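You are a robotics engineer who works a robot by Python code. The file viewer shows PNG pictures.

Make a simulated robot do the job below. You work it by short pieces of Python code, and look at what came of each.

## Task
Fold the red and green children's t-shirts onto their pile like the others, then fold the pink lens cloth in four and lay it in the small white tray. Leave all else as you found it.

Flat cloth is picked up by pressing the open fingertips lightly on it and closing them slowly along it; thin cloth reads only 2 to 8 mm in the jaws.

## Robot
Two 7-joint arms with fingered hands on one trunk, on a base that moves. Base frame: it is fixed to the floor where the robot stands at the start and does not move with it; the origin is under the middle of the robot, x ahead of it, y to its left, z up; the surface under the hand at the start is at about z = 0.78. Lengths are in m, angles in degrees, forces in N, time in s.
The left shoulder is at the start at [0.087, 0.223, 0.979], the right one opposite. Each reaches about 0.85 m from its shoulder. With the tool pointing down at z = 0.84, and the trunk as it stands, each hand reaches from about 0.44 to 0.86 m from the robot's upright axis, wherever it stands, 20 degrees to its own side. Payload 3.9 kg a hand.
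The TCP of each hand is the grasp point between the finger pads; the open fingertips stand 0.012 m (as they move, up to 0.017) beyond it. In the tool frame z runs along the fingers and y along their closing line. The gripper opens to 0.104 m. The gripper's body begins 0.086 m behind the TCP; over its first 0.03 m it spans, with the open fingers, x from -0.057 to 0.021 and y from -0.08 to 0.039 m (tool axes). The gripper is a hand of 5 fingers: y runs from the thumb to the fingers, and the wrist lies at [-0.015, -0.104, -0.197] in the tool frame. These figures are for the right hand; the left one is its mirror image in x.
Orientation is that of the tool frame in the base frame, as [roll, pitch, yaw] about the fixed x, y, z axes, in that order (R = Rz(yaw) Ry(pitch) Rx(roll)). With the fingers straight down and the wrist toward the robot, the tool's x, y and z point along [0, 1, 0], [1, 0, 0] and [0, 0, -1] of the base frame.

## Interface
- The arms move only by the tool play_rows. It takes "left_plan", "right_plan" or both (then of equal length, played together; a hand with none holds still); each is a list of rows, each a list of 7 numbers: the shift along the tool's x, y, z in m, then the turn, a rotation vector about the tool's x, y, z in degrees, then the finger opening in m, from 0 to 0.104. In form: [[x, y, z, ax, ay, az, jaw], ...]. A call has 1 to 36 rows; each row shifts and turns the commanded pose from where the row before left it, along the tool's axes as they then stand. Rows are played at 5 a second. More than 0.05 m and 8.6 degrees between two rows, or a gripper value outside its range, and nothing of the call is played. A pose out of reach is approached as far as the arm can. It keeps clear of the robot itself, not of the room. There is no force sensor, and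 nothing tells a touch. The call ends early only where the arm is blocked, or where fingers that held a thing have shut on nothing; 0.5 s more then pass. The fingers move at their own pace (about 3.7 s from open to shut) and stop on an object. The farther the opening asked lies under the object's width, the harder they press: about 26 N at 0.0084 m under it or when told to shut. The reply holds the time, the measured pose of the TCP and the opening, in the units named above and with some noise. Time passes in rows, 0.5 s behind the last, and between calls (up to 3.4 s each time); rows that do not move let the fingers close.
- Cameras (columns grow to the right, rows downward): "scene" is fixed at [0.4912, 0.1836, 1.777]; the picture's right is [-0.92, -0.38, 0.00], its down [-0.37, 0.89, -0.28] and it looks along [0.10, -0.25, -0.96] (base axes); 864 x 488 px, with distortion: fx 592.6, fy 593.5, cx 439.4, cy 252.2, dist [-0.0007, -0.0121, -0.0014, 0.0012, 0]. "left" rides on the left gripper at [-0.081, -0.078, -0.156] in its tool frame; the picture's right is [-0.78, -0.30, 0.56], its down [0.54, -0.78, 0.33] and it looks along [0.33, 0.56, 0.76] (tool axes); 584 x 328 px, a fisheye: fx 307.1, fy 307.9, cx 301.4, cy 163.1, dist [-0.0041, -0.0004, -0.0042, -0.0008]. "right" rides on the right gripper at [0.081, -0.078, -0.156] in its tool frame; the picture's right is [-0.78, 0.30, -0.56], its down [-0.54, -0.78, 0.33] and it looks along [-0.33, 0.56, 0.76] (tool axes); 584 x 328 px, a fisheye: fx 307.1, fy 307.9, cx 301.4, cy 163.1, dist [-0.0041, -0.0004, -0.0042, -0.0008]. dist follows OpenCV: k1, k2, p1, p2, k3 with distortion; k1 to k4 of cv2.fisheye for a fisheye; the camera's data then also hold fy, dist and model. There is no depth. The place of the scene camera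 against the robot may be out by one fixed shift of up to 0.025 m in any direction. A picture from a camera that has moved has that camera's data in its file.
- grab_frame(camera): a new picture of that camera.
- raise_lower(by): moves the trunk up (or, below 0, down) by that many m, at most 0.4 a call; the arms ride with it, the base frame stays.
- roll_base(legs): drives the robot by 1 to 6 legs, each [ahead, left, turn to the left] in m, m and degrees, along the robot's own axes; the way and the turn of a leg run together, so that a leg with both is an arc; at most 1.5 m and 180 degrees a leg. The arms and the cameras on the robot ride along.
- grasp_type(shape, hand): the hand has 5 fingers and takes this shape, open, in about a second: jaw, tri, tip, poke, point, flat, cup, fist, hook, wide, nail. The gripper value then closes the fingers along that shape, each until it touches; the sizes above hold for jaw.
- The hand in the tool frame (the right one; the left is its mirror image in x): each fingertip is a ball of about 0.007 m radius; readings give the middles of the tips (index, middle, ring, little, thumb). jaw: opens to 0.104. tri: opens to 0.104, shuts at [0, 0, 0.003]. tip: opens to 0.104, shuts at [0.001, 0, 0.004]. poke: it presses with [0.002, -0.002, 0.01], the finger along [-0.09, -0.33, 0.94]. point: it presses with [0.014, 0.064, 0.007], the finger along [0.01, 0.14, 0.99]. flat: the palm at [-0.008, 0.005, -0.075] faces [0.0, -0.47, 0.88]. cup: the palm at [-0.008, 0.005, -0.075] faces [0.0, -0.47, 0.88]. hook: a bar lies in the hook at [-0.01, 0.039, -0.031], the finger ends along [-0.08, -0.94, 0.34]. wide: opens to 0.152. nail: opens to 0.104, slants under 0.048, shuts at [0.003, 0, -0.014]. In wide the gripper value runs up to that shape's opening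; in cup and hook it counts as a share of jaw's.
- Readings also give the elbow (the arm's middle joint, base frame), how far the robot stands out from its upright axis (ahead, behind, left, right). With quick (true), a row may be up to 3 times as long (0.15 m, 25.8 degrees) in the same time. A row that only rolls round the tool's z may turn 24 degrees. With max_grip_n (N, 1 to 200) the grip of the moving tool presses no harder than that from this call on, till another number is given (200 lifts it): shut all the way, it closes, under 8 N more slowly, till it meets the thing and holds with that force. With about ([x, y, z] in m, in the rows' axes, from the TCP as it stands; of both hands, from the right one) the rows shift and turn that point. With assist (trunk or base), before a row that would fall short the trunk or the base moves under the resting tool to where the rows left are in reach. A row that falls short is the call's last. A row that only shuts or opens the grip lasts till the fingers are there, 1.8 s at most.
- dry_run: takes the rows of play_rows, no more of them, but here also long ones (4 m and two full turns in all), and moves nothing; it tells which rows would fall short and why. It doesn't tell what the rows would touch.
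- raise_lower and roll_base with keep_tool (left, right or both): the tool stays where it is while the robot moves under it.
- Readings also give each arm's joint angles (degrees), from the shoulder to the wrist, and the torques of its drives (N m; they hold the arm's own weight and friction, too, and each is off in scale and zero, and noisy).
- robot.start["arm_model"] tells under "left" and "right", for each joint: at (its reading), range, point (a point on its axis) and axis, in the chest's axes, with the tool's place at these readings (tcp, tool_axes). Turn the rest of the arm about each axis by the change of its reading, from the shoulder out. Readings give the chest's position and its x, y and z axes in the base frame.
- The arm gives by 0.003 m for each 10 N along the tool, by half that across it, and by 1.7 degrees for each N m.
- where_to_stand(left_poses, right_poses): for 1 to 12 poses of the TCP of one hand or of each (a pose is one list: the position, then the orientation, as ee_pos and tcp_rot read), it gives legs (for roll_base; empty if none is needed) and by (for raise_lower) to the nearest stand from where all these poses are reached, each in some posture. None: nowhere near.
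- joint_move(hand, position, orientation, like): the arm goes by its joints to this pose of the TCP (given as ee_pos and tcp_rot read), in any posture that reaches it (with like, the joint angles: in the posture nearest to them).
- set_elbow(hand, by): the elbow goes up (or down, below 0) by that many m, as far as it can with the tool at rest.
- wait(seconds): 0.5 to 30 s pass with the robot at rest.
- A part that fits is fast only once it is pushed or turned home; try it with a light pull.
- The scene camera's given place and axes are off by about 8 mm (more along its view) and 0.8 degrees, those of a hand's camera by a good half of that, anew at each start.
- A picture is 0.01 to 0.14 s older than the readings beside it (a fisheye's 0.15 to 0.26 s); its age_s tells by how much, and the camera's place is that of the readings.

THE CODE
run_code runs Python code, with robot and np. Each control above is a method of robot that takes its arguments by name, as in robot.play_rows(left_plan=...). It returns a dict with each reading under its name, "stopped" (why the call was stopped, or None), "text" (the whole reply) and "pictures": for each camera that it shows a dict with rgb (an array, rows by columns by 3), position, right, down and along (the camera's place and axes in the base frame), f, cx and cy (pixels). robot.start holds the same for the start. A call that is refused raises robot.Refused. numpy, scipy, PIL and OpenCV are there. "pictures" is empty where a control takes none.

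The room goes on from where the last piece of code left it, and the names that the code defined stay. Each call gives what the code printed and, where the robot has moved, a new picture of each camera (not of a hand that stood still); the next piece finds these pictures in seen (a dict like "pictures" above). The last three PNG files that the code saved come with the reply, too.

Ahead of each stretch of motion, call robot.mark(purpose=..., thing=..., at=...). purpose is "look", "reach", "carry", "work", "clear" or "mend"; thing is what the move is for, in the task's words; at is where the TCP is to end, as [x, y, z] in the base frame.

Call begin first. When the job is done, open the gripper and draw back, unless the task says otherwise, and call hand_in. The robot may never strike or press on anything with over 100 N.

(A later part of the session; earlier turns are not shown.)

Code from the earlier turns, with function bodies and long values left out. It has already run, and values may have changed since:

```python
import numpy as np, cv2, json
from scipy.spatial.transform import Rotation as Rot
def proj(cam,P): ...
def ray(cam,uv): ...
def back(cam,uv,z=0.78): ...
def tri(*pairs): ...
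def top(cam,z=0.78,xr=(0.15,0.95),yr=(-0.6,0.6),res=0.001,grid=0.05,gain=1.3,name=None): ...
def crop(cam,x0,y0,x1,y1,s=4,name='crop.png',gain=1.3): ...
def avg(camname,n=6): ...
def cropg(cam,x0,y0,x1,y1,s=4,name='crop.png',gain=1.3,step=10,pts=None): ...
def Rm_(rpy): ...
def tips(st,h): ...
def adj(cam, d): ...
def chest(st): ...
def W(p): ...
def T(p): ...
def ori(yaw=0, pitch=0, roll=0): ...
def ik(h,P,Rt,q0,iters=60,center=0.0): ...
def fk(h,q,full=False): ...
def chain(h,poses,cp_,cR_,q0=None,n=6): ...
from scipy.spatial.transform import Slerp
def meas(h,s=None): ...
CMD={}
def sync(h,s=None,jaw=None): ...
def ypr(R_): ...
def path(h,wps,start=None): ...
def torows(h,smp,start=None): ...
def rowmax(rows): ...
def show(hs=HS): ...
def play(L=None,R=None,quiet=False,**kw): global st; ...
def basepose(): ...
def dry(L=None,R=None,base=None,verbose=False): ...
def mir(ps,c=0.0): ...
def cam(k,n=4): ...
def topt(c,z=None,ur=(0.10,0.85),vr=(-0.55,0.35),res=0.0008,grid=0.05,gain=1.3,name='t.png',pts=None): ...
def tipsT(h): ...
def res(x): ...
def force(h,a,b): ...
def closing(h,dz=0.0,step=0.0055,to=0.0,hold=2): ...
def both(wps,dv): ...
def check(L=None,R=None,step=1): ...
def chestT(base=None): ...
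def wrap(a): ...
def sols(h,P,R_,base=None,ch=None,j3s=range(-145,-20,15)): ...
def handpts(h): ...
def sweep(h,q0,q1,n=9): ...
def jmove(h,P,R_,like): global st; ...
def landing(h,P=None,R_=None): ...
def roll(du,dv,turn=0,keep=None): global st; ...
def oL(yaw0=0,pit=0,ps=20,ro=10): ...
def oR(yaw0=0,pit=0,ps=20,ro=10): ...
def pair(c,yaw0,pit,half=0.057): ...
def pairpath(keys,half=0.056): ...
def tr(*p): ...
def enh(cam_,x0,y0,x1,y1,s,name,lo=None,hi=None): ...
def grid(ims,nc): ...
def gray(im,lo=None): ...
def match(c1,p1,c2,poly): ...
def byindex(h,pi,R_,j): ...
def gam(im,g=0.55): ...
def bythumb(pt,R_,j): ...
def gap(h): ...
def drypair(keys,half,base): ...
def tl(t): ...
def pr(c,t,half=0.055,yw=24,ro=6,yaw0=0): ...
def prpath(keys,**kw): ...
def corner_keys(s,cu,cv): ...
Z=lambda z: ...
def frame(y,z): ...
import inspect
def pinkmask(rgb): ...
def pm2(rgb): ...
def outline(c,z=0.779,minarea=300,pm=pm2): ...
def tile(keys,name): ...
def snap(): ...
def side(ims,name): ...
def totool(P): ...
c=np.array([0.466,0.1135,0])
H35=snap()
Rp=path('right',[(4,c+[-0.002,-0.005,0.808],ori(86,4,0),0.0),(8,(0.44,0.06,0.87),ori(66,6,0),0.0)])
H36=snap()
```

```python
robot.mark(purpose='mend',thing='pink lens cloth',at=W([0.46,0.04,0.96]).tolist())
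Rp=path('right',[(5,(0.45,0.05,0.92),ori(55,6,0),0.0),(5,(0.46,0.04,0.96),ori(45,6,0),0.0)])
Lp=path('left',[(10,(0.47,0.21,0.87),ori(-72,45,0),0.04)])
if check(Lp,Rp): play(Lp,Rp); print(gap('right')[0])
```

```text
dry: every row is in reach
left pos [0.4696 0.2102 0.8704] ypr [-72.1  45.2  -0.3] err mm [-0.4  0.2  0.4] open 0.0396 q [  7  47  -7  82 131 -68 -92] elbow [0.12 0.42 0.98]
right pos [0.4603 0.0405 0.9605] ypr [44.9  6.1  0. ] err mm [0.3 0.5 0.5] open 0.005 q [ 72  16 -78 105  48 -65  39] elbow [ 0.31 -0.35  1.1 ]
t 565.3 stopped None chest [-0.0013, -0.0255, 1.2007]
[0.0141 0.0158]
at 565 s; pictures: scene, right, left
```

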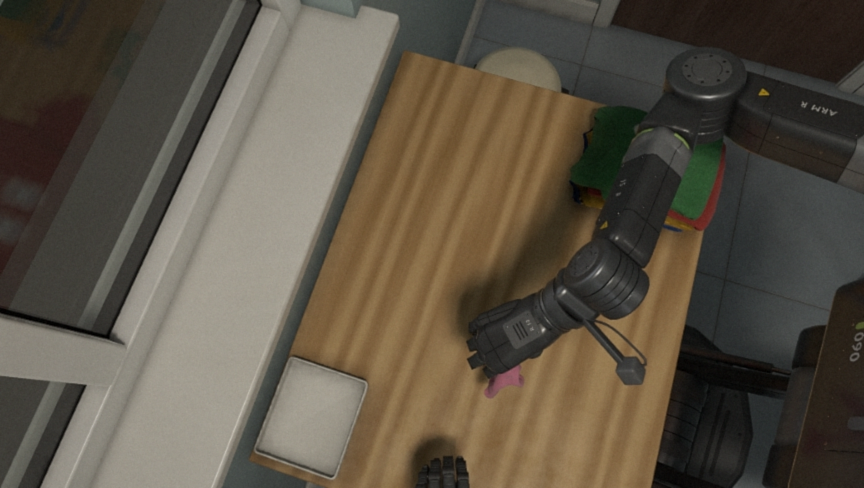

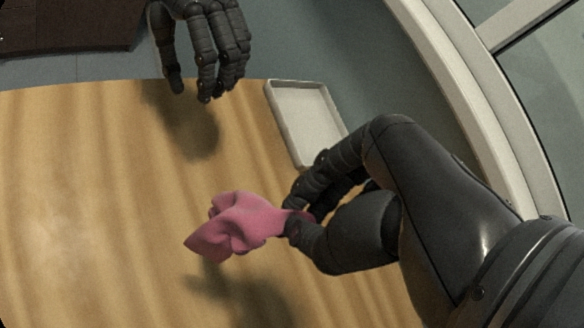

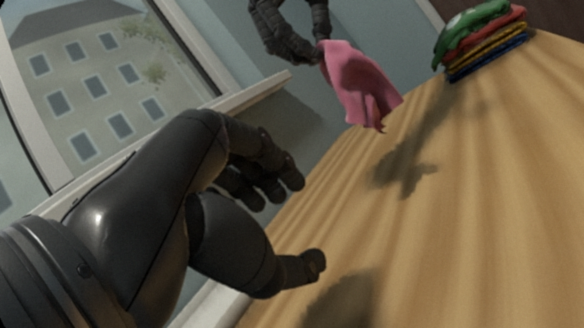

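```python
H37=snap()
side([cropg(H37['left'],310,30,450,170,6,None,1.9),cropg(H37['right'],180,150,340,310,5,None,1.9)],'h.png')
```

```text
at 566 s; pictures: h.png
```

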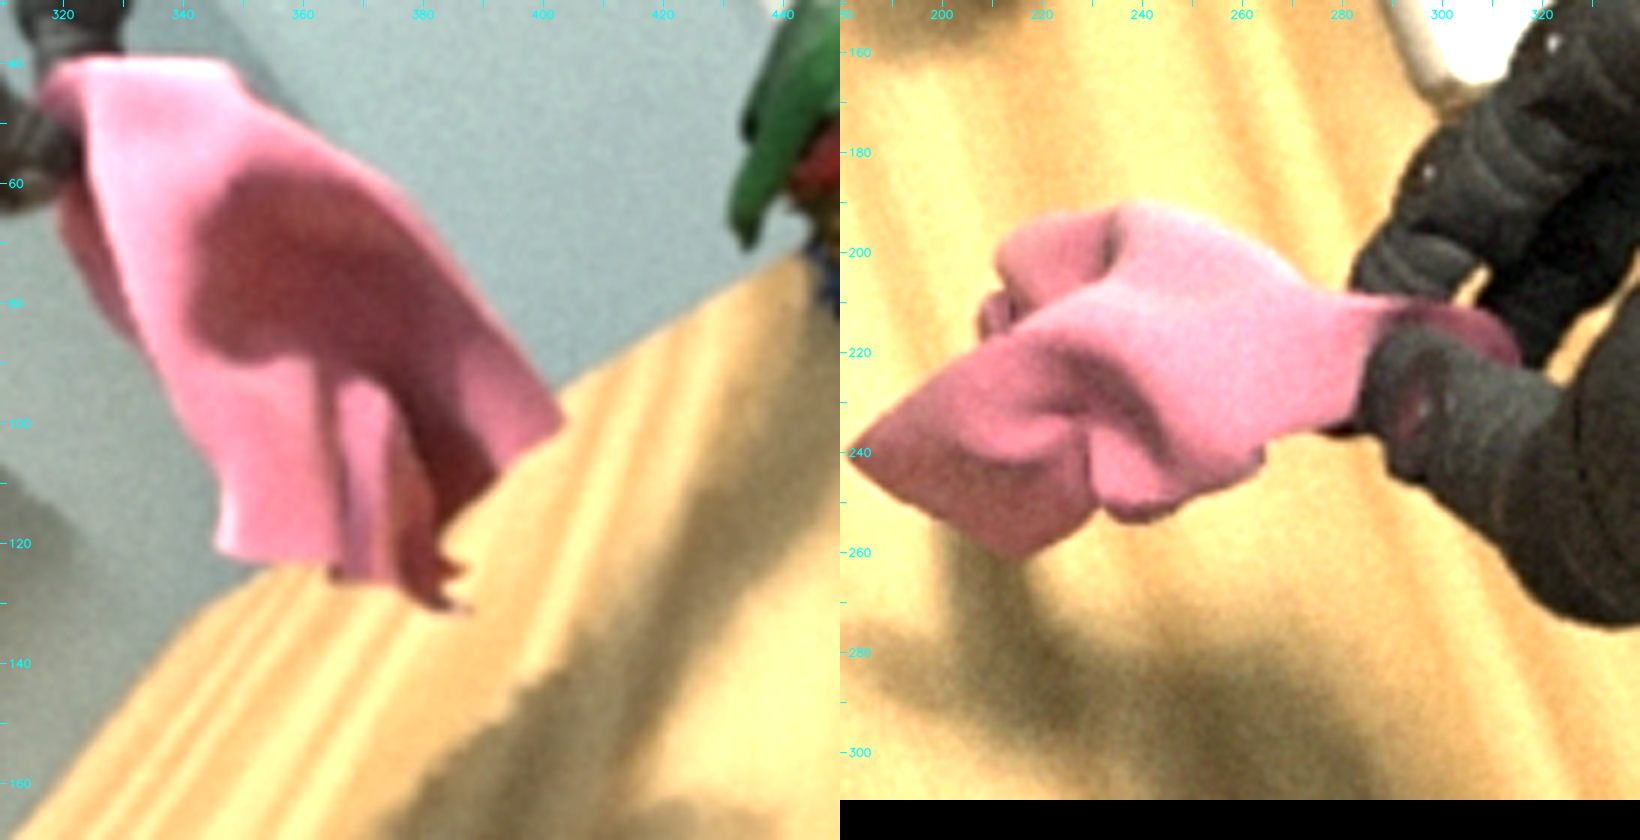

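```python
L_,R_,S_=H37['left'],H37['right'],H37['scene']
cropg(S_,470,350,550,415,10,'c.png',1.4)
def epi(c1,p1,c2,ds=np.linspace(0.12,0.34,12)):
    o=np.array(c1['position']); d=np.ravel(ray(c1,p1)); return [np.ravel(proj(c2,o+d*s)) for s in ds]
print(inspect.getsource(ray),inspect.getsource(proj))
```

```text
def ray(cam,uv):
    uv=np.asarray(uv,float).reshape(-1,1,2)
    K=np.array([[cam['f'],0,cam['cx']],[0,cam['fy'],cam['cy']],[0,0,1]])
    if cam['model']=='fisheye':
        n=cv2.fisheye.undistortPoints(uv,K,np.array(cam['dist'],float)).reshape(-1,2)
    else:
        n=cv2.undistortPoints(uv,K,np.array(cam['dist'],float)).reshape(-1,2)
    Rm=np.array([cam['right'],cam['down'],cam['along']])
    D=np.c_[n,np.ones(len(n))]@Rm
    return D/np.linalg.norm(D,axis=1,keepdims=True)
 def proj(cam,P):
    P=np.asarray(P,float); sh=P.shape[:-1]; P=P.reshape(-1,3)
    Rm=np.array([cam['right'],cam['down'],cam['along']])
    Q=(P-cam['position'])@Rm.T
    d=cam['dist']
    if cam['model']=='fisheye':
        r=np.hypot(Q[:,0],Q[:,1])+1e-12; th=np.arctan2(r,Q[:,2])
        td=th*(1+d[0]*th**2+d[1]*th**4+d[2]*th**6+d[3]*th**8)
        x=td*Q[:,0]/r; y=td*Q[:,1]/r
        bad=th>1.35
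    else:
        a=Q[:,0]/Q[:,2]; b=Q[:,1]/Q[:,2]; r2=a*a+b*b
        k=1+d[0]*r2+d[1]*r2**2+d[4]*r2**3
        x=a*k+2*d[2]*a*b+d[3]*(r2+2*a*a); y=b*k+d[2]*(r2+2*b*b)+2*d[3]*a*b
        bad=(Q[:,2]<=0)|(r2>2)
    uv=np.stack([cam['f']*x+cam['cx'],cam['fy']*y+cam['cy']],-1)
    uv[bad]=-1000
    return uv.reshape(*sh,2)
at 566 s; pictures: c.png
```

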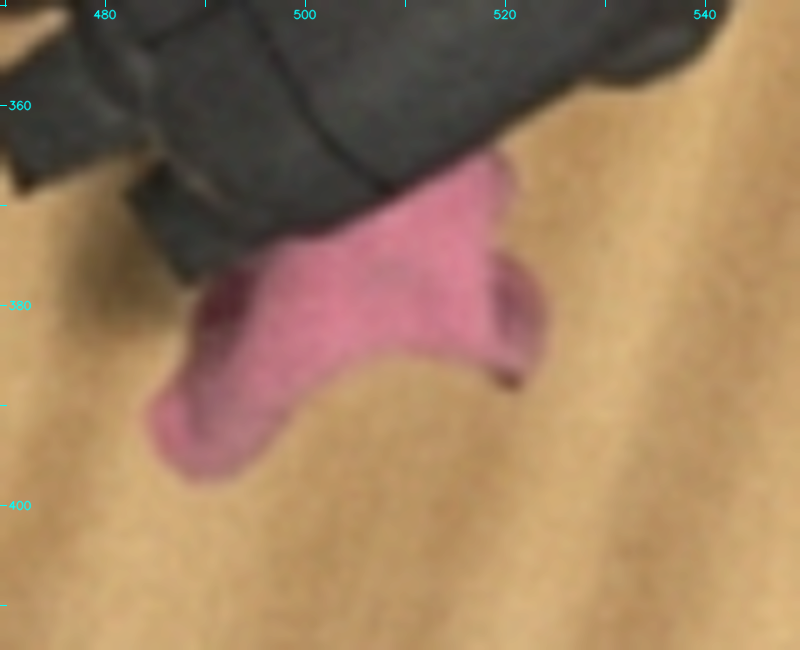

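```python
pts={'E1':(181,241),'E2':(216,262),'b':(211,198),'c':(208,212),'d':(240,253),'e':(263,240)}
imL=cropg(L_,310,30,450,170,6,None,1.9); imS=cropg(S_,470,350,550,415,10,None,1.4)
cols=[(255,0,0),(0,160,0),(0,0,255),(0,200,200),(200,120,0),(0,0,0)]
for (k,p),col in zip(pts.items(),cols):
    for z in np.arange(0.83,0.951,0.02):
        P=np.ravel(back(R_,p,z)); a=np.ravel(proj(L_,P)); s=np.ravel(proj(S_,P))
        cv2.circle(imL,(int((a[0]-310+.5)*6),int((a[1]-30+.5)*6)),3,col,-1); cv2.putText(imL,'%s%d'%(k,round(z*100)),(int((a[0]-310+.5)*6)+4,int((a[1]-30+.5)*6)),0,0.35,col,1)
        cv2.circle(imS,(int((s[0]-470+.5)*10),int((s[1]-350+.5)*10)),3,col,-1)
side([imL,imS],'h.png')
print(np.round(tr((L_,(404,100)),(R_,(181,241))),4))
```

```text
[0.4146 0.0612 0.8752] [[2.1, -0.5], [2.2, -1.3]]
[0.4146 0.0612 0.8752]
at 566 s; pictures: h.png
```

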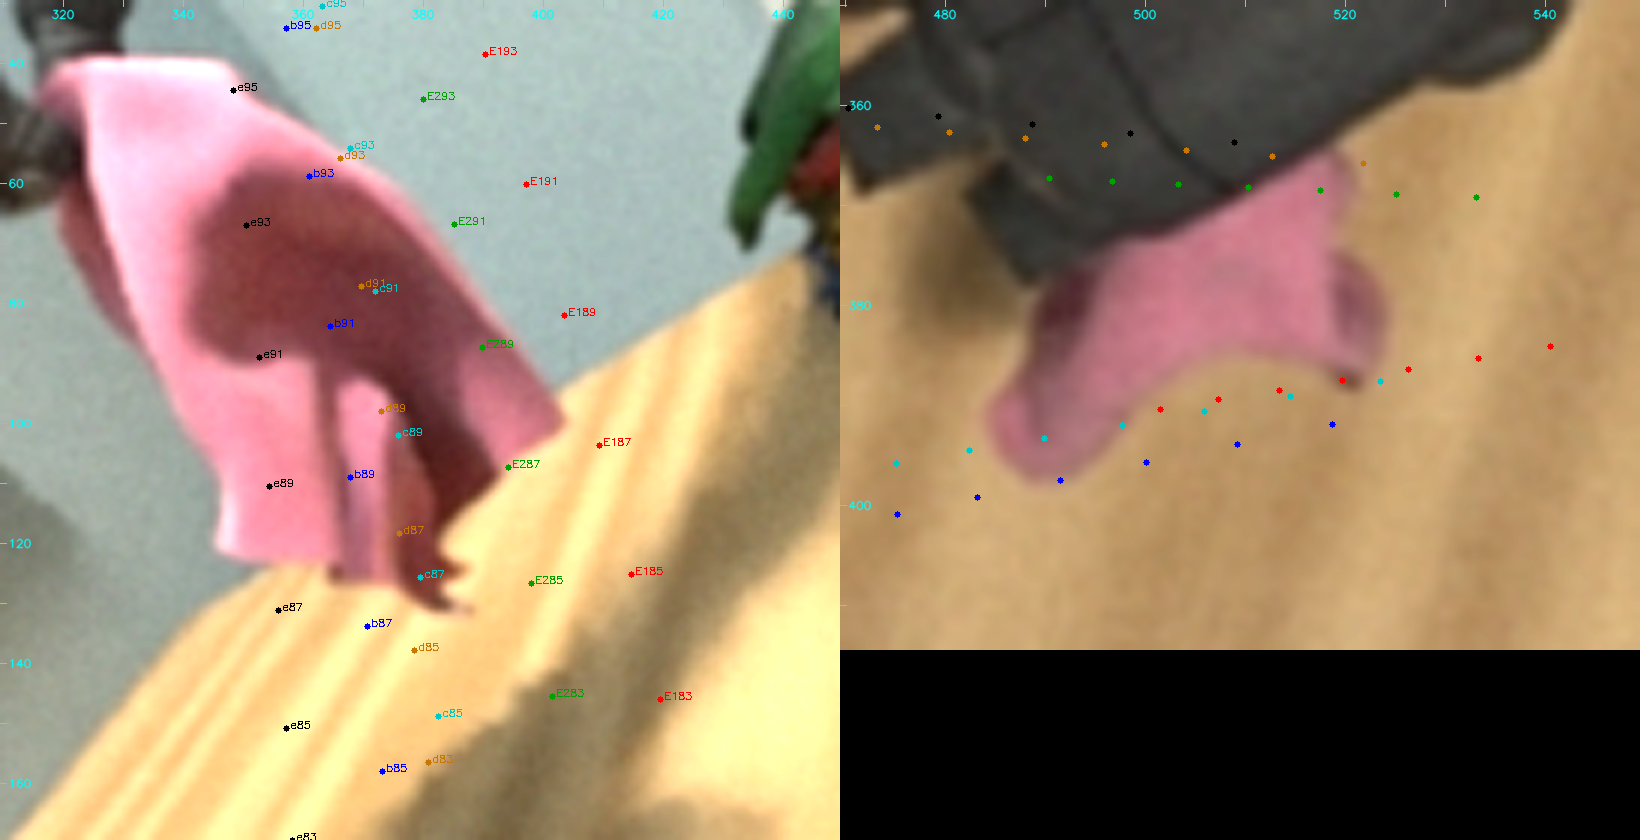

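```python
print('E2',np.round(T(np.ravel(back(R_,(216,262),0.872))),4))
sh=np.array([0.11,0.0,0.0])
E1=np.array([0.4146,0.0612,0.8752])+sh
zt=np.array([0.30,-0.93,-0.22]); zt/=np.linalg.norm(zt); yt=np.array([0.95,0.30,0])
Rg=frame(yt,zt); print(np.round(Rg,2), ypr(Rg))
G=E1+np.array([0.002,-0.012,0.012])
pre=G-0.055*zt
Rp=path('right',[(12,CMD['right'][0]+sh,CMD['right'][1],0.0)])
Lp=path('left',[(8,(0.50,0.17,0.895),Rot.from_matrix([CMD['left'][1],Rg]).mean().as_matrix(),0.034),(8,pre,Rg,0.028)])
check(Lp,Rp); print(rowmax(torows('left',Lp)))
dry(L=[(pre,Rg),(G,Rg),((0.52,0.09,0.92),ori(-40,25,-30)),((0.50,0.075,0.91),ori(-24,10,-6))])
```

```text
E2 [0.4357 0.0366 0.872 ]
[[-0.07  0.95  0.29]
 [ 0.21  0.3  -0.93]
 [-0.98  0.   -0.22]] [ 17.5  -0.  -77.3]
dry: every row is in reach
(np.float64(0.0109), np.float64(5.9))
None | every row is in reach
at 566 s; pictures: scene
```

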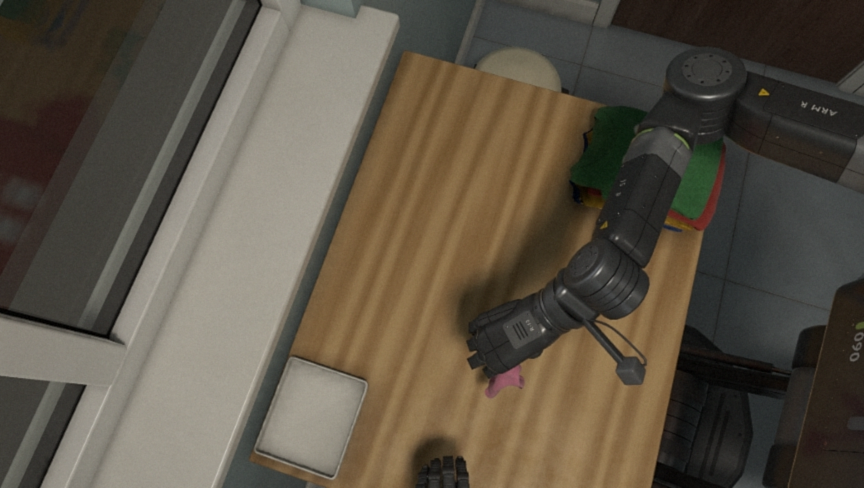

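```python
sh=np.array([0.125,0.0,0.0])
E1=np.array([0.4146,0.0612,0.8752])+sh
zt=np.array([0.40,-0.89,-0.22]); zt/=np.linalg.norm(zt); yt=np.array([0.91,0.41,0])
Rg=frame(yt,zt)
G=E1+0.012*zt+np.array([0,0,0.014])
pre=G-0.05*zt
Rp=path('right',[(13,CMD['right'][0]+sh,CMD['right'][1],0.0)])
Lp=path('left',[(9,(0.50,0.17,0.895),Rot.from_matrix([CMD['left'][1],Rg]).mean().as_matrix(),0.034),(9,pre,Rg,0.028)])
robot.mark(purpose='mend',thing='pink lens cloth',at=W(pre).tolist())
if check(Lp,Rp): play(Lp,Rp); print(gap('right')[0])
```

```text
dry: every row is in reach
left pos [0.5239 0.0954 0.8979] ypr [ 25.6  -1.4 -77.4] err mm [-0.5  0.4  0.3] open 0.0283 q [  9  49 -38 108 144  16 -17] elbow [0.12 0.43 0.98]
right pos [0.5855 0.0405 0.9612] ypr [44.9  6.2 -0.2] err mm [0.5 0.5 1.2] open 0.005 q [ 76   8 -76  74  61 -54  16] elbow [ 0.33 -0.3   1.12]
t 570.0 stopped None chest [-0.001, -0.0257, 1.2019]
[0.0141 0.0158]
at 570 s; pictures: scene, right, left
```

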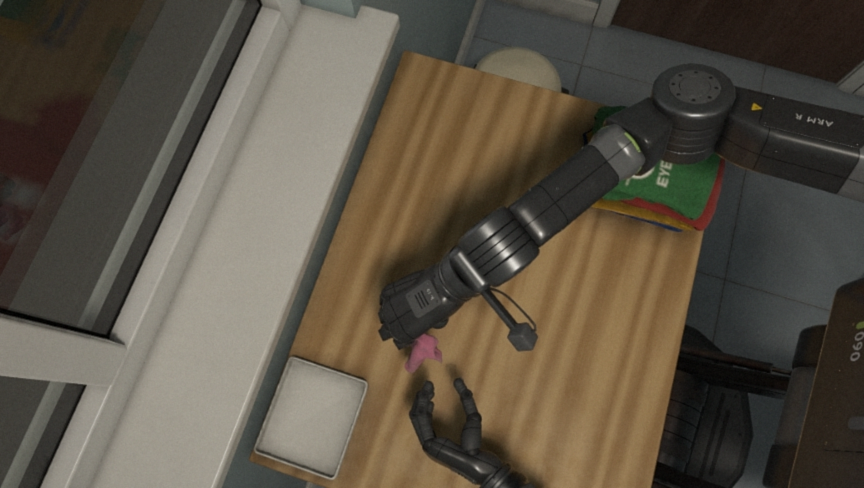

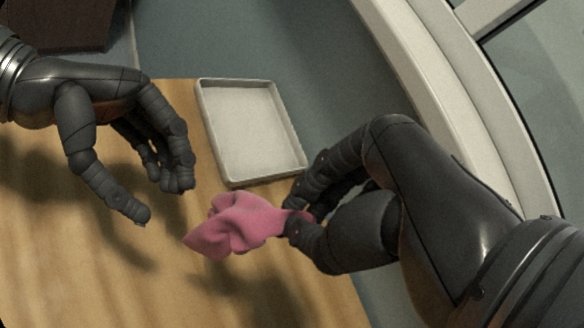

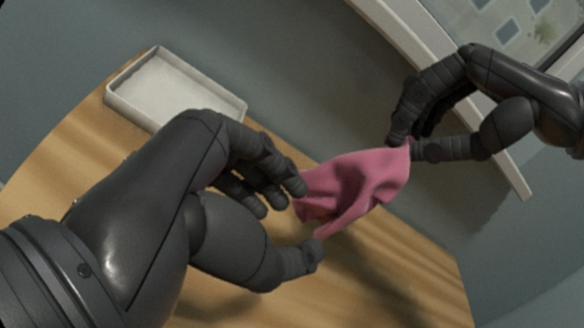

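```python
H38=snap(); print(np.round(tipsT('left'),4))
side([cropg(H38['left'],240,40,420,260,4,None,1.8),cropg(H38['right'],130,110,340,300,4,None,1.8)],'h.png')
```

```text
[[0.5461 0.0996 0.9026]
 [0.5439 0.1024 0.8868]
 [0.5407 0.1095 0.8715]
 [0.5378 0.1245 0.8578]
 [0.5054 0.0842 0.8967]]
at 570 s; pictures: h.png
```

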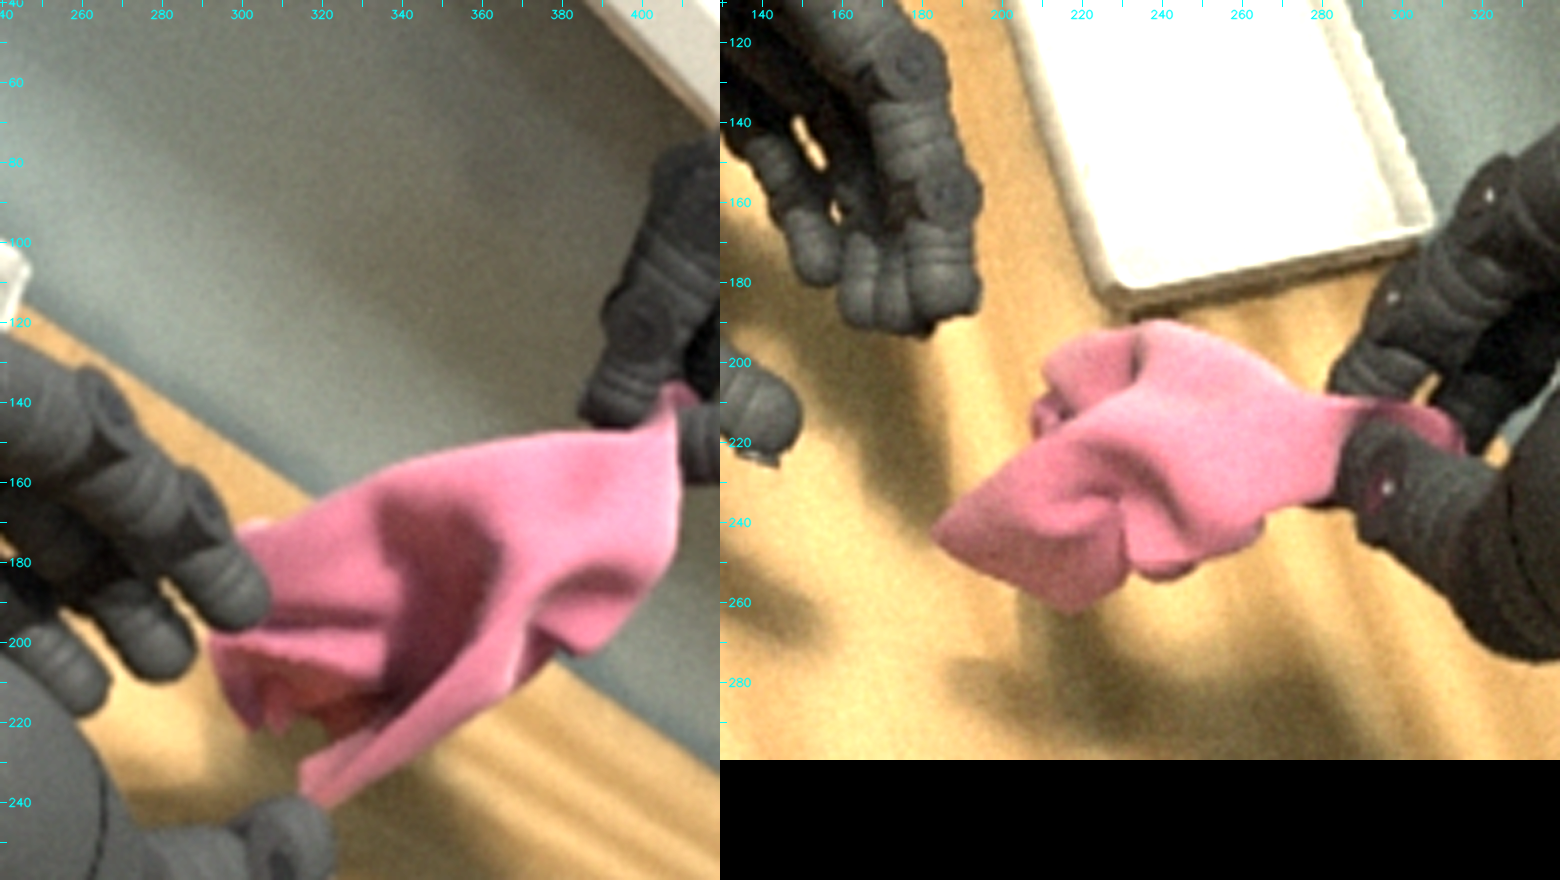

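```python
L_,R_=H38['left'],H38['right']
E1=np.ravel(tr((L_,(316,238)),(R_,(183,243)))); K1=np.ravel(tr((L_,(366,185)),(R_,(222,212))))
print(np.round(E1,4),np.round(K1,4))
tdir=(K1-E1)/np.linalg.norm(K1-E1)
G=E1+0.015*tdir+0.013*zt
print(np.round(G,4), np.round(G-CMD['left'][0],4), np.round(Rg.T@(G-CMD['left'][0]),4))
```

```text
[0.5415 0.0597 0.8712] [[0.3, 1.3], [0.8, -1.0]]
[0.5535 0.0644 0.9287] [[-0.2, -1.1], [-0.7, 1.0]]
[0.5415 0.0597 0.8712] [0.5535 0.0644 0.9287]
[0.5498 0.0493 0.883 ] [ 0.0254 -0.0457 -0.0146] [0.0027 0.0044 0.054 ]
at 570 s; pictures: none, as the robot has not moved
```

```python
G=np.array([0.548,0.049,0.885])
robot.mark(purpose='mend',thing='pink lens cloth',at=W(G).tolist())
Lp=path('left',[(7,G,Rg,0.024)])
play(Lp)
```

```text
left pos [0.5474 0.0488 0.8855] ypr [ 25.5  -1.4 -77.4] err mm [-0.6 -0.2  0.5] open 0.025 q [ 17  41 -44 103 147  18 -22] elbow [0.15 0.39 0.96]
t 572.3 stopped None chest [-0.0007, -0.0259, 1.2006]
at 572 s; pictures: scene, left
```

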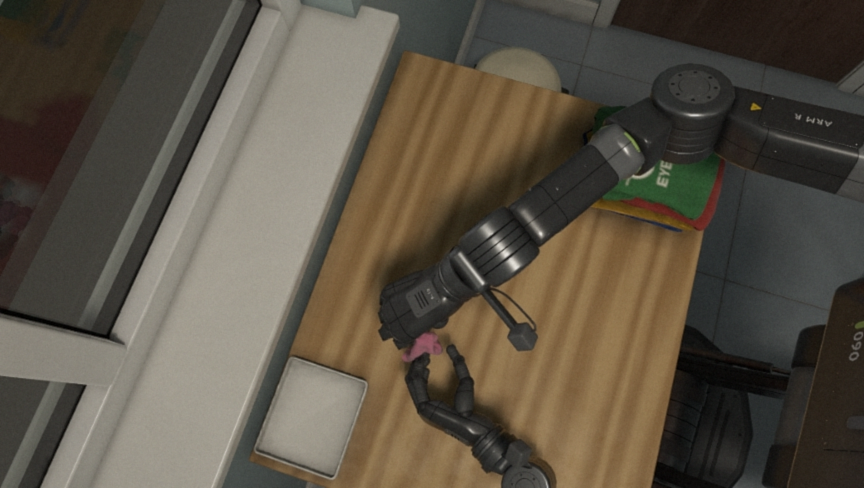

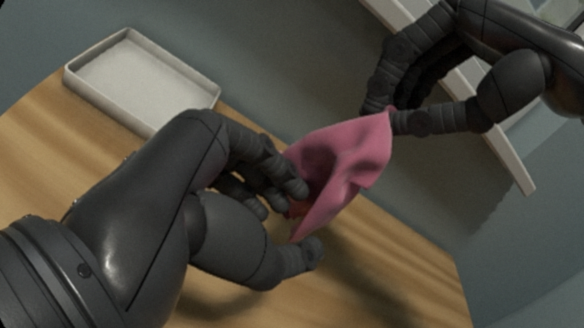

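```python
H39=snap(); print(np.round(tipsT('left'),4))
side([cropg(H39['left'],260,110,440,290,5,None,1.8),cropg(H39['right'],150,150,320,300,5,None,1.8)],'h.png')
```

```text
[[0.5682 0.0516 0.8903]
 [0.5652 0.0557 0.8741]
 [0.5629 0.0626 0.8593]
 [0.5578 0.0766 0.8457]
 [0.5308 0.038  0.8861]]
at 572 s; pictures: h.png
```

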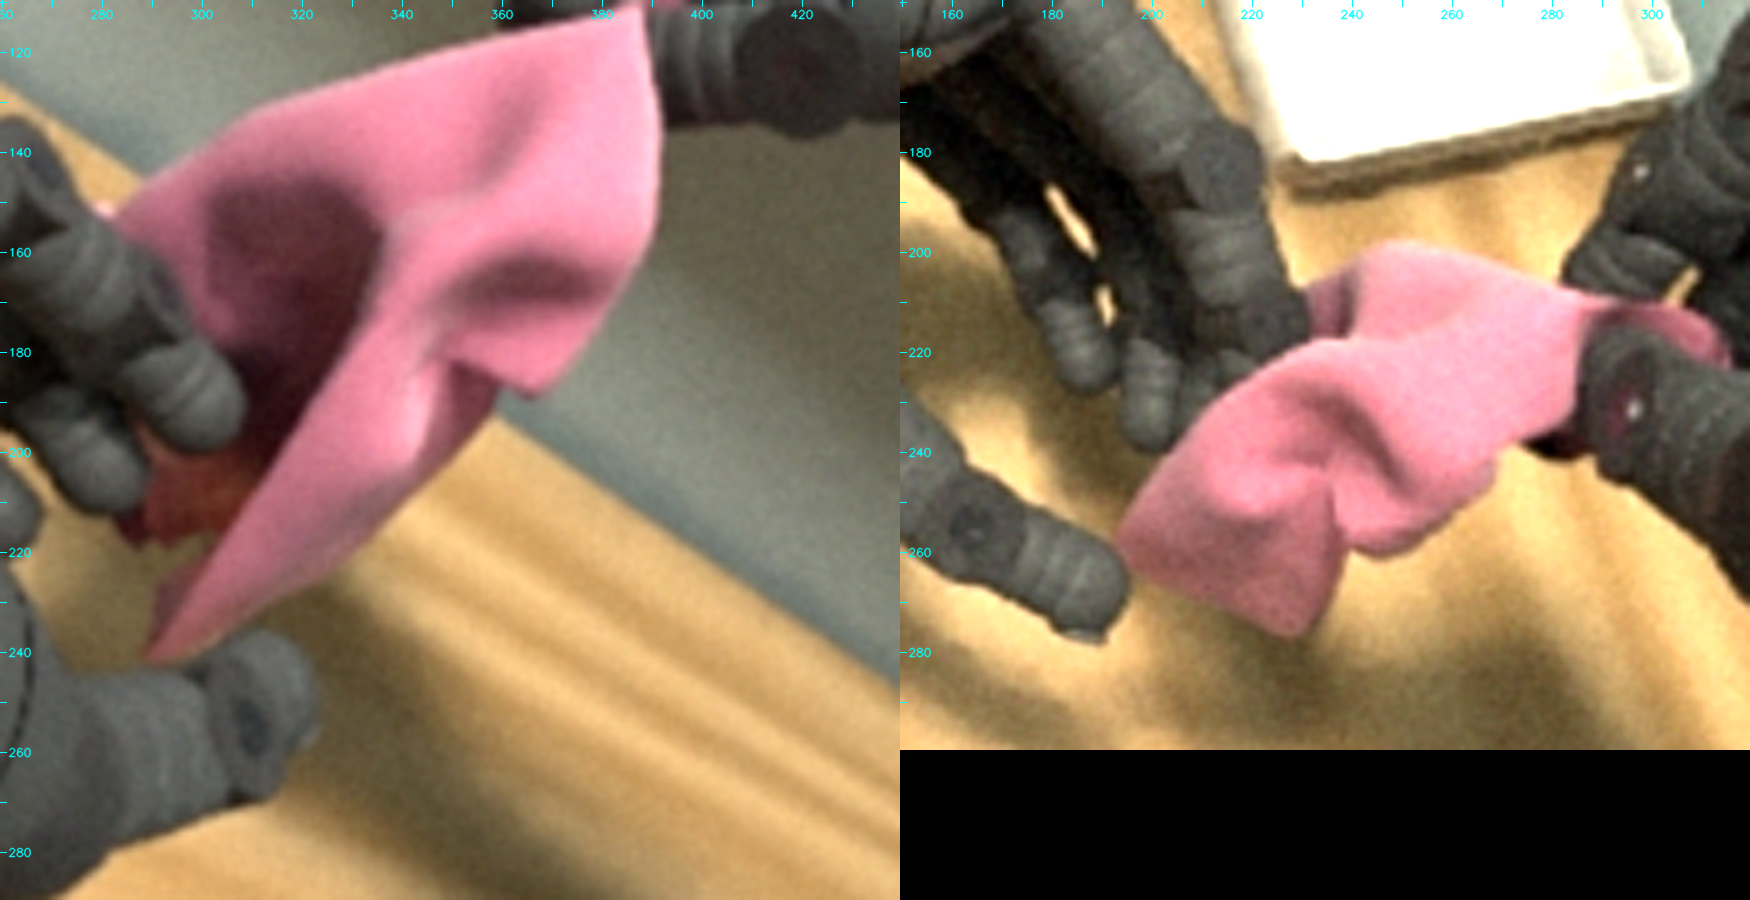

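```python
L_,R_=H39['left'],H39['right']
p,Rr=meas('left')
for nm,a,b in [('E1',(289,242),(193,256)),('K',(338,160),(232,218)),('E2',(325,226),(229,277))]:
    P=np.ravel(tr((L_,a),(R_,b))); print(nm,np.round(P,4),np.round(Rr.T@(P-p),4))
```

```text
[0.5443 0.046  0.8678] [[-0.7, -3.2], [-1.6, 2.1]]
E1 [0.5443 0.046  0.8678] [ 0.017  -0.0039  0.0051]
[0.5593 0.0588 0.9286] [[-0.3, -1.2], [-0.5, 1.0]]
K [0.5593 0.0588 0.9286] [-0.0412  0.0147 -0.0136]
[0.5647 0.0209 0.8765] [[-0.3, -1.4], [-0.7, 1.1]]
E2 [0.5647 0.0209 0.8765] [0.0016 0.0044 0.0336]
at 572 s; pictures: none, as the robot has not moved
```

```python
G2=G+Rg@np.array([0.001,-0.004,0.012])
Lp=path('left',[(3,G2,Rg,0.015),(4,G2,Rg,0.0),(2,None,None,None)])
play(Lp,max_grip_n=12); print(gap('left')[0],gap('right')[0])
```

```text
left pos [0.5488 0.037  0.882 ] ypr [ 25.5  -1.4 -77.4] err mm [-0.3  0.1  0.6] open 0.0071 q [ 17  40 -45 102 146  19 -22] elbow [0.16 0.38 0.95]
t 575.1 stopped None chest [-0.0007, -0.0261, 1.2006]
[0.0149 0.0179] [0.0141 0.0158]
at 575 s; pictures: scene, left
```

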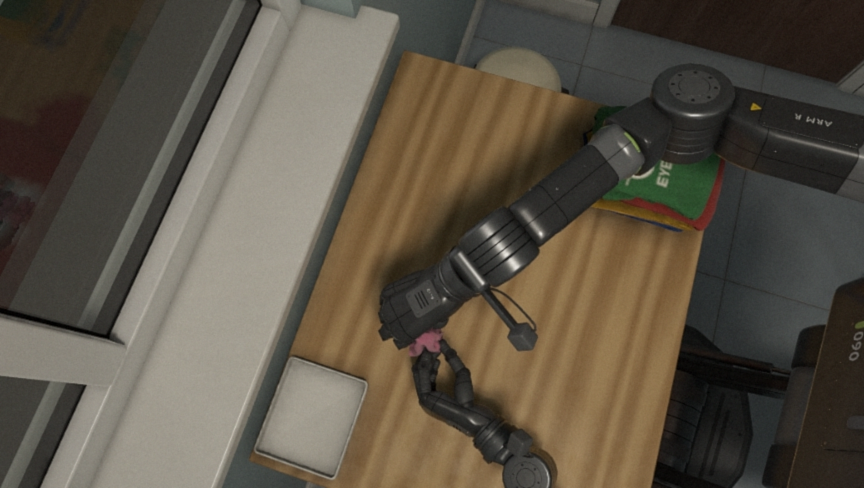

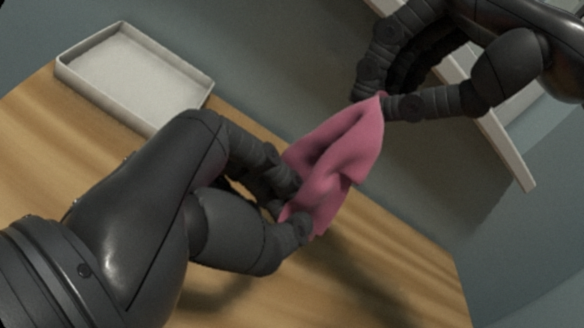

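```python
H40=snap(); print(np.round(tipsT('left'),4))
side([cropg(H40['left'],250,100,430,280,5,None,1.8),cropg(H40['right'],150,150,320,300,5,None,1.8)],'h.png')
```

```text
[[0.5593 0.0369 0.8862]
 [0.556  0.0397 0.8701]
 [0.551  0.045  0.8556]
 [0.5465 0.0592 0.8419]
 [0.5448 0.0349 0.8833]]
at 576 s; pictures: h.png
```

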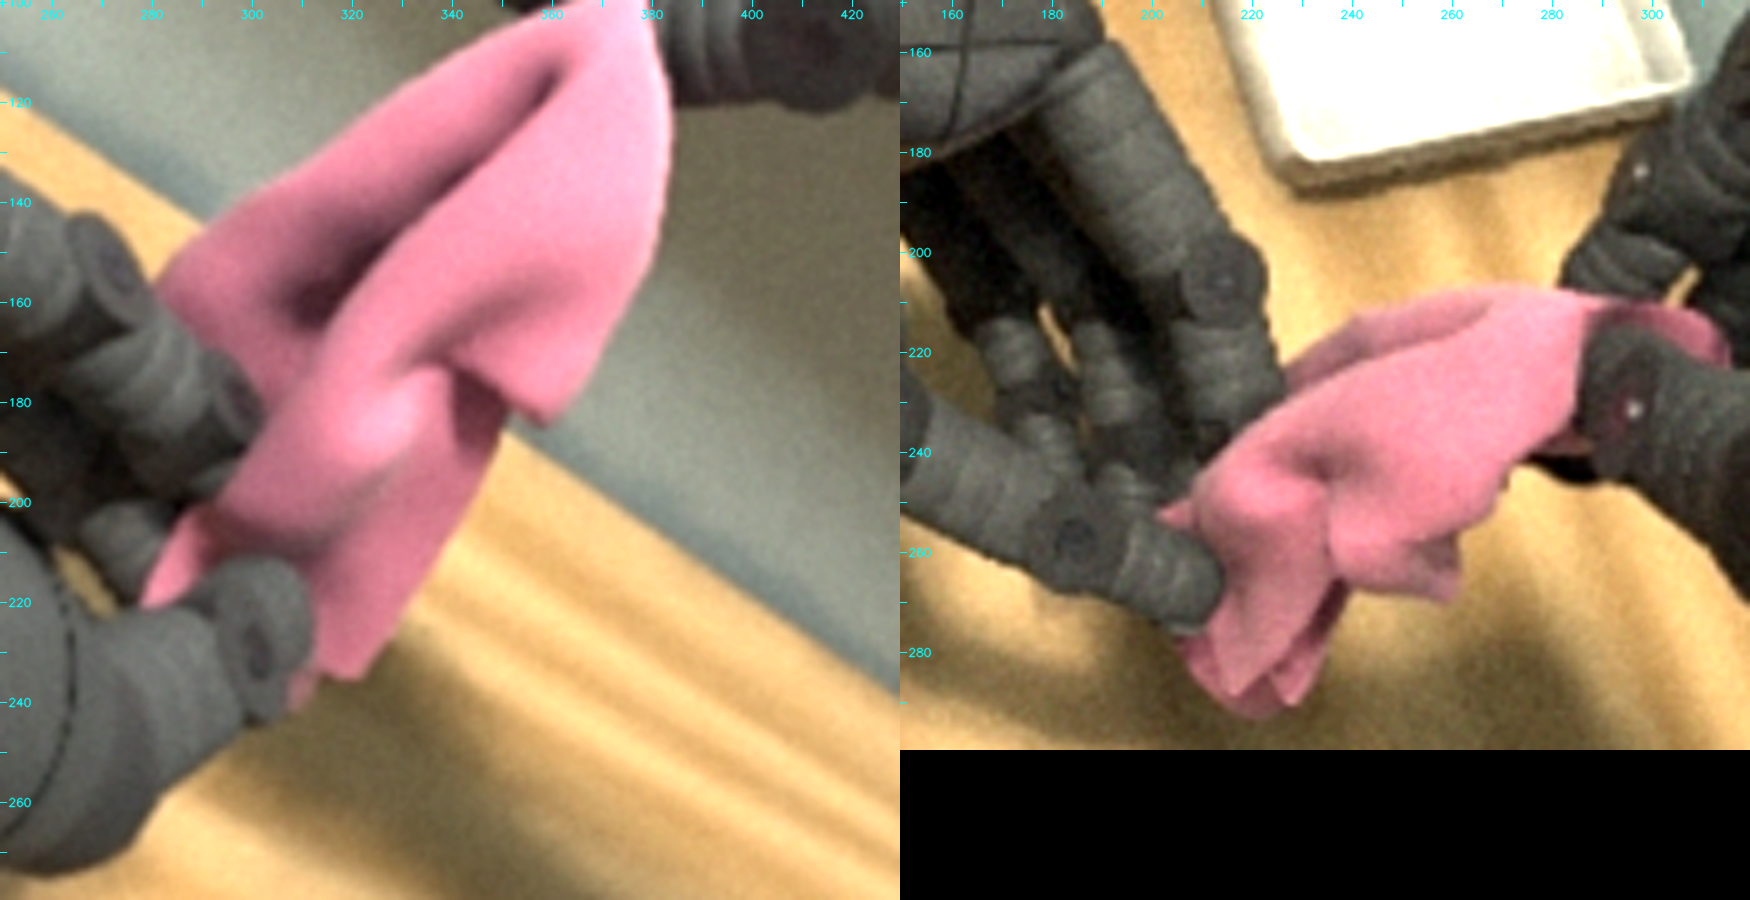

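```python
def spheres(h,p,R_,j=0.0):
    s=1 if h=='right' else -1; o=j/2
    S=[]
    for x,dz in ((0.006,0),(-0.011,0),(-0.028,-0.004),(-0.043,-0.018)):
        S+=[(x,0.007+o,0.003+dz,0.008),(x,0.025+o*0.8,-0.02+dz,0.009),(x,0.04+o*0.5,-0.045+dz,0.01),(x,0.035+o*0.2,-0.075+dz,0.012),(x,0.015,-0.10,0.016),(x,-0.02,-0.125,0.018),(x*0.7-0.005,-0.055,-0.15,0.02)]
    S+=[(0,-0.008-o,0.003,0.008),(0.002,-0.02-o*0.8,-0.02,0.01),(0.003,-0.035-o*0.5,-0.05,0.017),(0,-0.045,-0.09,0.02),(-0.015,-0.08,-0.175,0.035),(-0.015,-0.104,-0.197,0.045),(0.081,-0.078,-0.156,0.022),(0.05,-0.088,-0.17,0.012)]
    S=np.array(S); S[:,0]*=s
    return S[:,:3]@R_.T+p,S[:,3]
def clear(Lp,Rp):
    n=max(len(Lp),len(Rp)); out=[]
    for i in range(n):
        a=Lp[min(i,len(Lp)-1)]; b=Rp[min(i,len(Rp)-1)]
        A,ra=spheres('left',*a); B,rb=spheres('right',*b)
        D=np.linalg.norm(A[:,None]-B[None],axis=2)-ra[:,None]-rb[None]
        out.append((round(D.min()*1000),round(np.linalg.norm(a[0]-b[0])*1000)))
    return out
cF=np.array([0.52,0.02,0.915])
(aL,aRL),(aR,aRR)=pr(cF,10,half=0.049,yw=26,ro=10)
pL0,RL0=CMD['left'][:2]; pR0,RR0=CMD['right'][:2]
def slerpv(a,b,t):
    la,lb=np.linalg.norm(a),np.linalg.norm(b); ua,ub=a/la,b/lb; om=np.arccos(ua@ub)
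    return (np.sin((1-t)*om)*ua+np.sin(t*om)*ub)/np.sin(om)*(la+(lb-la)*t)
def swing(endL,endR,n):
    pL0,RL0,jL=CMD['left']; pR0,RR0,jR=CMD['right']
    sl=Slerp([0,1],Rot.from_matrix([RL0,endL[1]])); sr=Slerp([0,1],Rot.from_matrix([RR0,endR[1]]))
    Lp=[];Rp=[]
    for i in range(1,n+1):
        x=i/n; t=0.6*(3*x*x-2*x**3)+0.4*x
        m=(1-t)*(pL0+pR0)/2+t*(endL[0]+endR[0])/2; d=slerpv(pL0-pR0,endL[0]-endR[0],t)
        Lp.append([m+d/2,sl(t).as_matrix(),jL]); Rp.append([m-d/2,sr(t).as_matrix(),jR])
    return Lp,Rp
Lp,Rp=swing((aL,aRL),(aR,aRR),20)
print(clear(Lp,Rp)); check(Lp,Rp); print(rowmax(torows('left',Lp)))
```

```text
[(54, 87), (54, 87), (54, 88), (54, 88), (55, 89), (55, 89), (55, 90), (56, 91), (56, 91), (57, 92), (57, 93), (58, 94), (59, 94), (56, 95), (50, 96), (44, 96), (39, 97), (34, 97), (31, 98), (28, 98)]
dry: left hand would fall short: row 15, 16, 17 (row 15: joint 3, 5 at its end (1 is at the shoulder); short by 0.004 m and 5.0 degrees; another posture of the arm reaches the last pose; with assist the robot looks for a place from which the rows are in reach)
(np.float64(0.0039), np.float64(5.4))
at 576 s; pictures: scene
```

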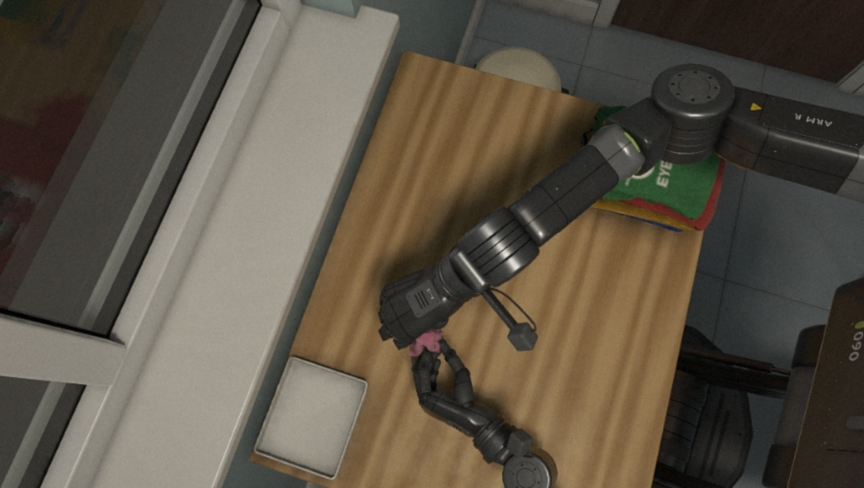

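```python
def swing2(endL,endR,n,midL,tm=0.5,cm=None):
    Lp,Rp=swing(endL,endR,n)
    sl=Slerp([0,tm,1],Rot.from_matrix([CMD['left'][1],midL,endL[1]]))
    for i in range(n):
        x=(i+1)/n; t=0.4*(3*x*x-2*x**3)+0.6*x; Lp[i][1]=sl(t).as_matrix()
        if cm is not None:
            b=np.sin(np.pi*t)*np.array(cm); Lp[i][0]=Lp[i][0]+b; Rp[i][0]=Rp[i][0]+b
    return Lp,Rp
for mid in [(-25,0,-45),(-35,0,-35),(-45,10,-35),(-30,15,-30),(-50,0,-25),(-15,15,-40)]:
    Lp,Rp=swing2((aL,aRL),(aR,aRR),26,ori(*mid),0.6)
    print(mid,min(c[0] for c in clear(Lp,Rp)),rowmax(torows('left',Lp))); check(Lp,Rp)
```

```text
(-25, 0, -45) 28 (np.float64(0.003), np.float64(4.5))
dry: every row is in reach
(-35, 0, -35) 28 (np.float64(0.003), np.float64(5.5))
dry: every row is in reach
(-45, 10, -35) 28 (np.float64(0.003), np.float64(5.6))
dry: every row is in reach
(-30, 15, -30) 28 (np.float64(0.003), np.float64(4.8))
dry: every row is in reach
(-50, 0, -25) 28 (np.float64(0.003), np.float64(6.8))
dry: every row is in reach
(-15, 15, -40) 28 (np.float64(0.003), np.float64(4.2))
dry: left hand would fall short: row 21 (row 21: joint 3, 5 at its end (1 is at the shoulder); short by 0.005 m and 4.0 degrees; another posture of the arm reaches the last pose; with assist the robot looks for a place from which the rows are in reach)
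at 576 s; pictures: scene
```

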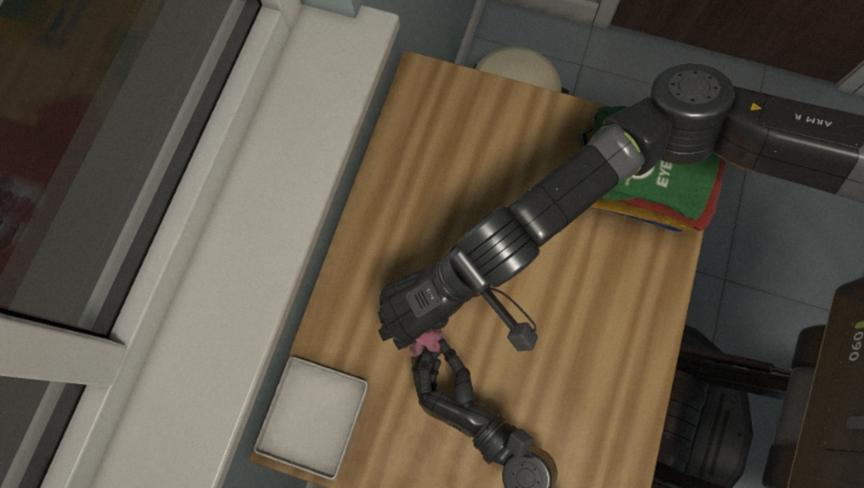

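```python
Lp,Rp=swing2((aL,aRL),(aR,aRR),26,ori(-35,0,-35),0.6)
robot.mark(purpose='mend',thing='pink lens cloth',at=W(aL).tolist())
play(Lp,Rp,max_grip_n=12); print(gap('left')[0],gap('right')[0])
```

```text
left pos [0.5192 0.0688 0.9156] ypr [-27.1   9.   -5.8] err mm [-0.8 -0.2  0.6] open 0.0042 q [  96   50 -116  114   37  -37   75] elbow [0.3  0.41 1.21]
right pos [ 0.5208 -0.0289  0.9155] ypr [26.9  9.2  5.2] err mm [0.8 0.1 0.5] open 0.0034 q [ 64  24 -75 101  37 -60  49] elbow [ 0.28 -0.39  1.06]
t 581.2 stopped None chest [-0.0005, -0.0266, 1.201]
[0.0154 0.0151] [0.0143 0.0163]
at 581 s; pictures: scene, right, left
```

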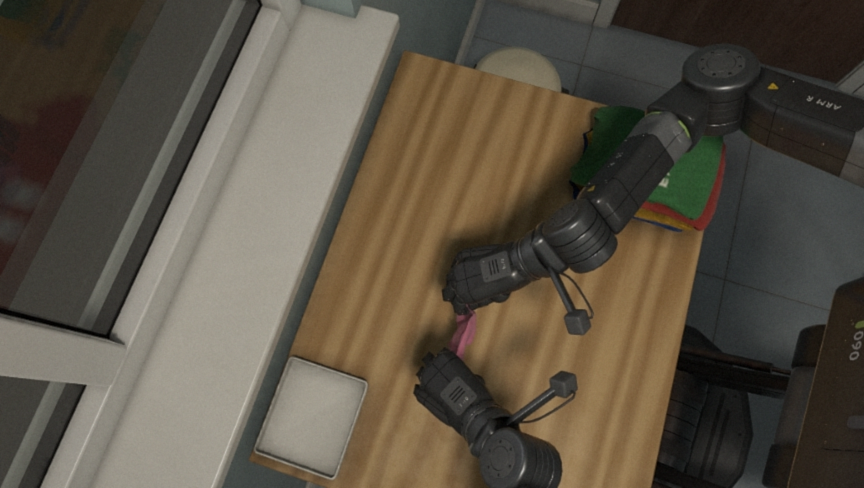

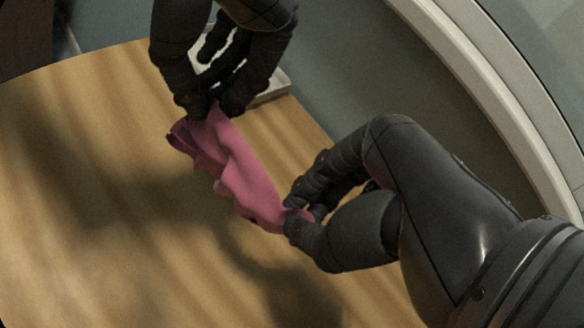

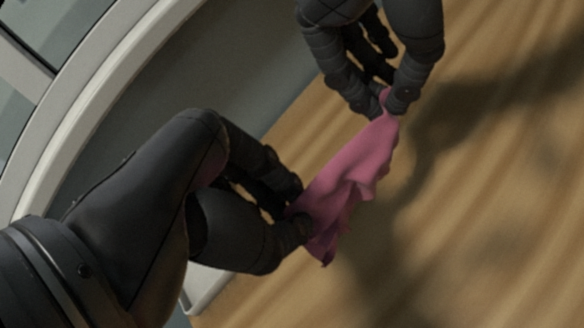

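```python
H41=snap()
side([cropg(H41['left'],260,70,440,280,4,None,1.8),cropg(H41['right'],150,70,330,280,4,None,1.8)],'h.png')
```

```text
at 581 s; pictures: h.png
```

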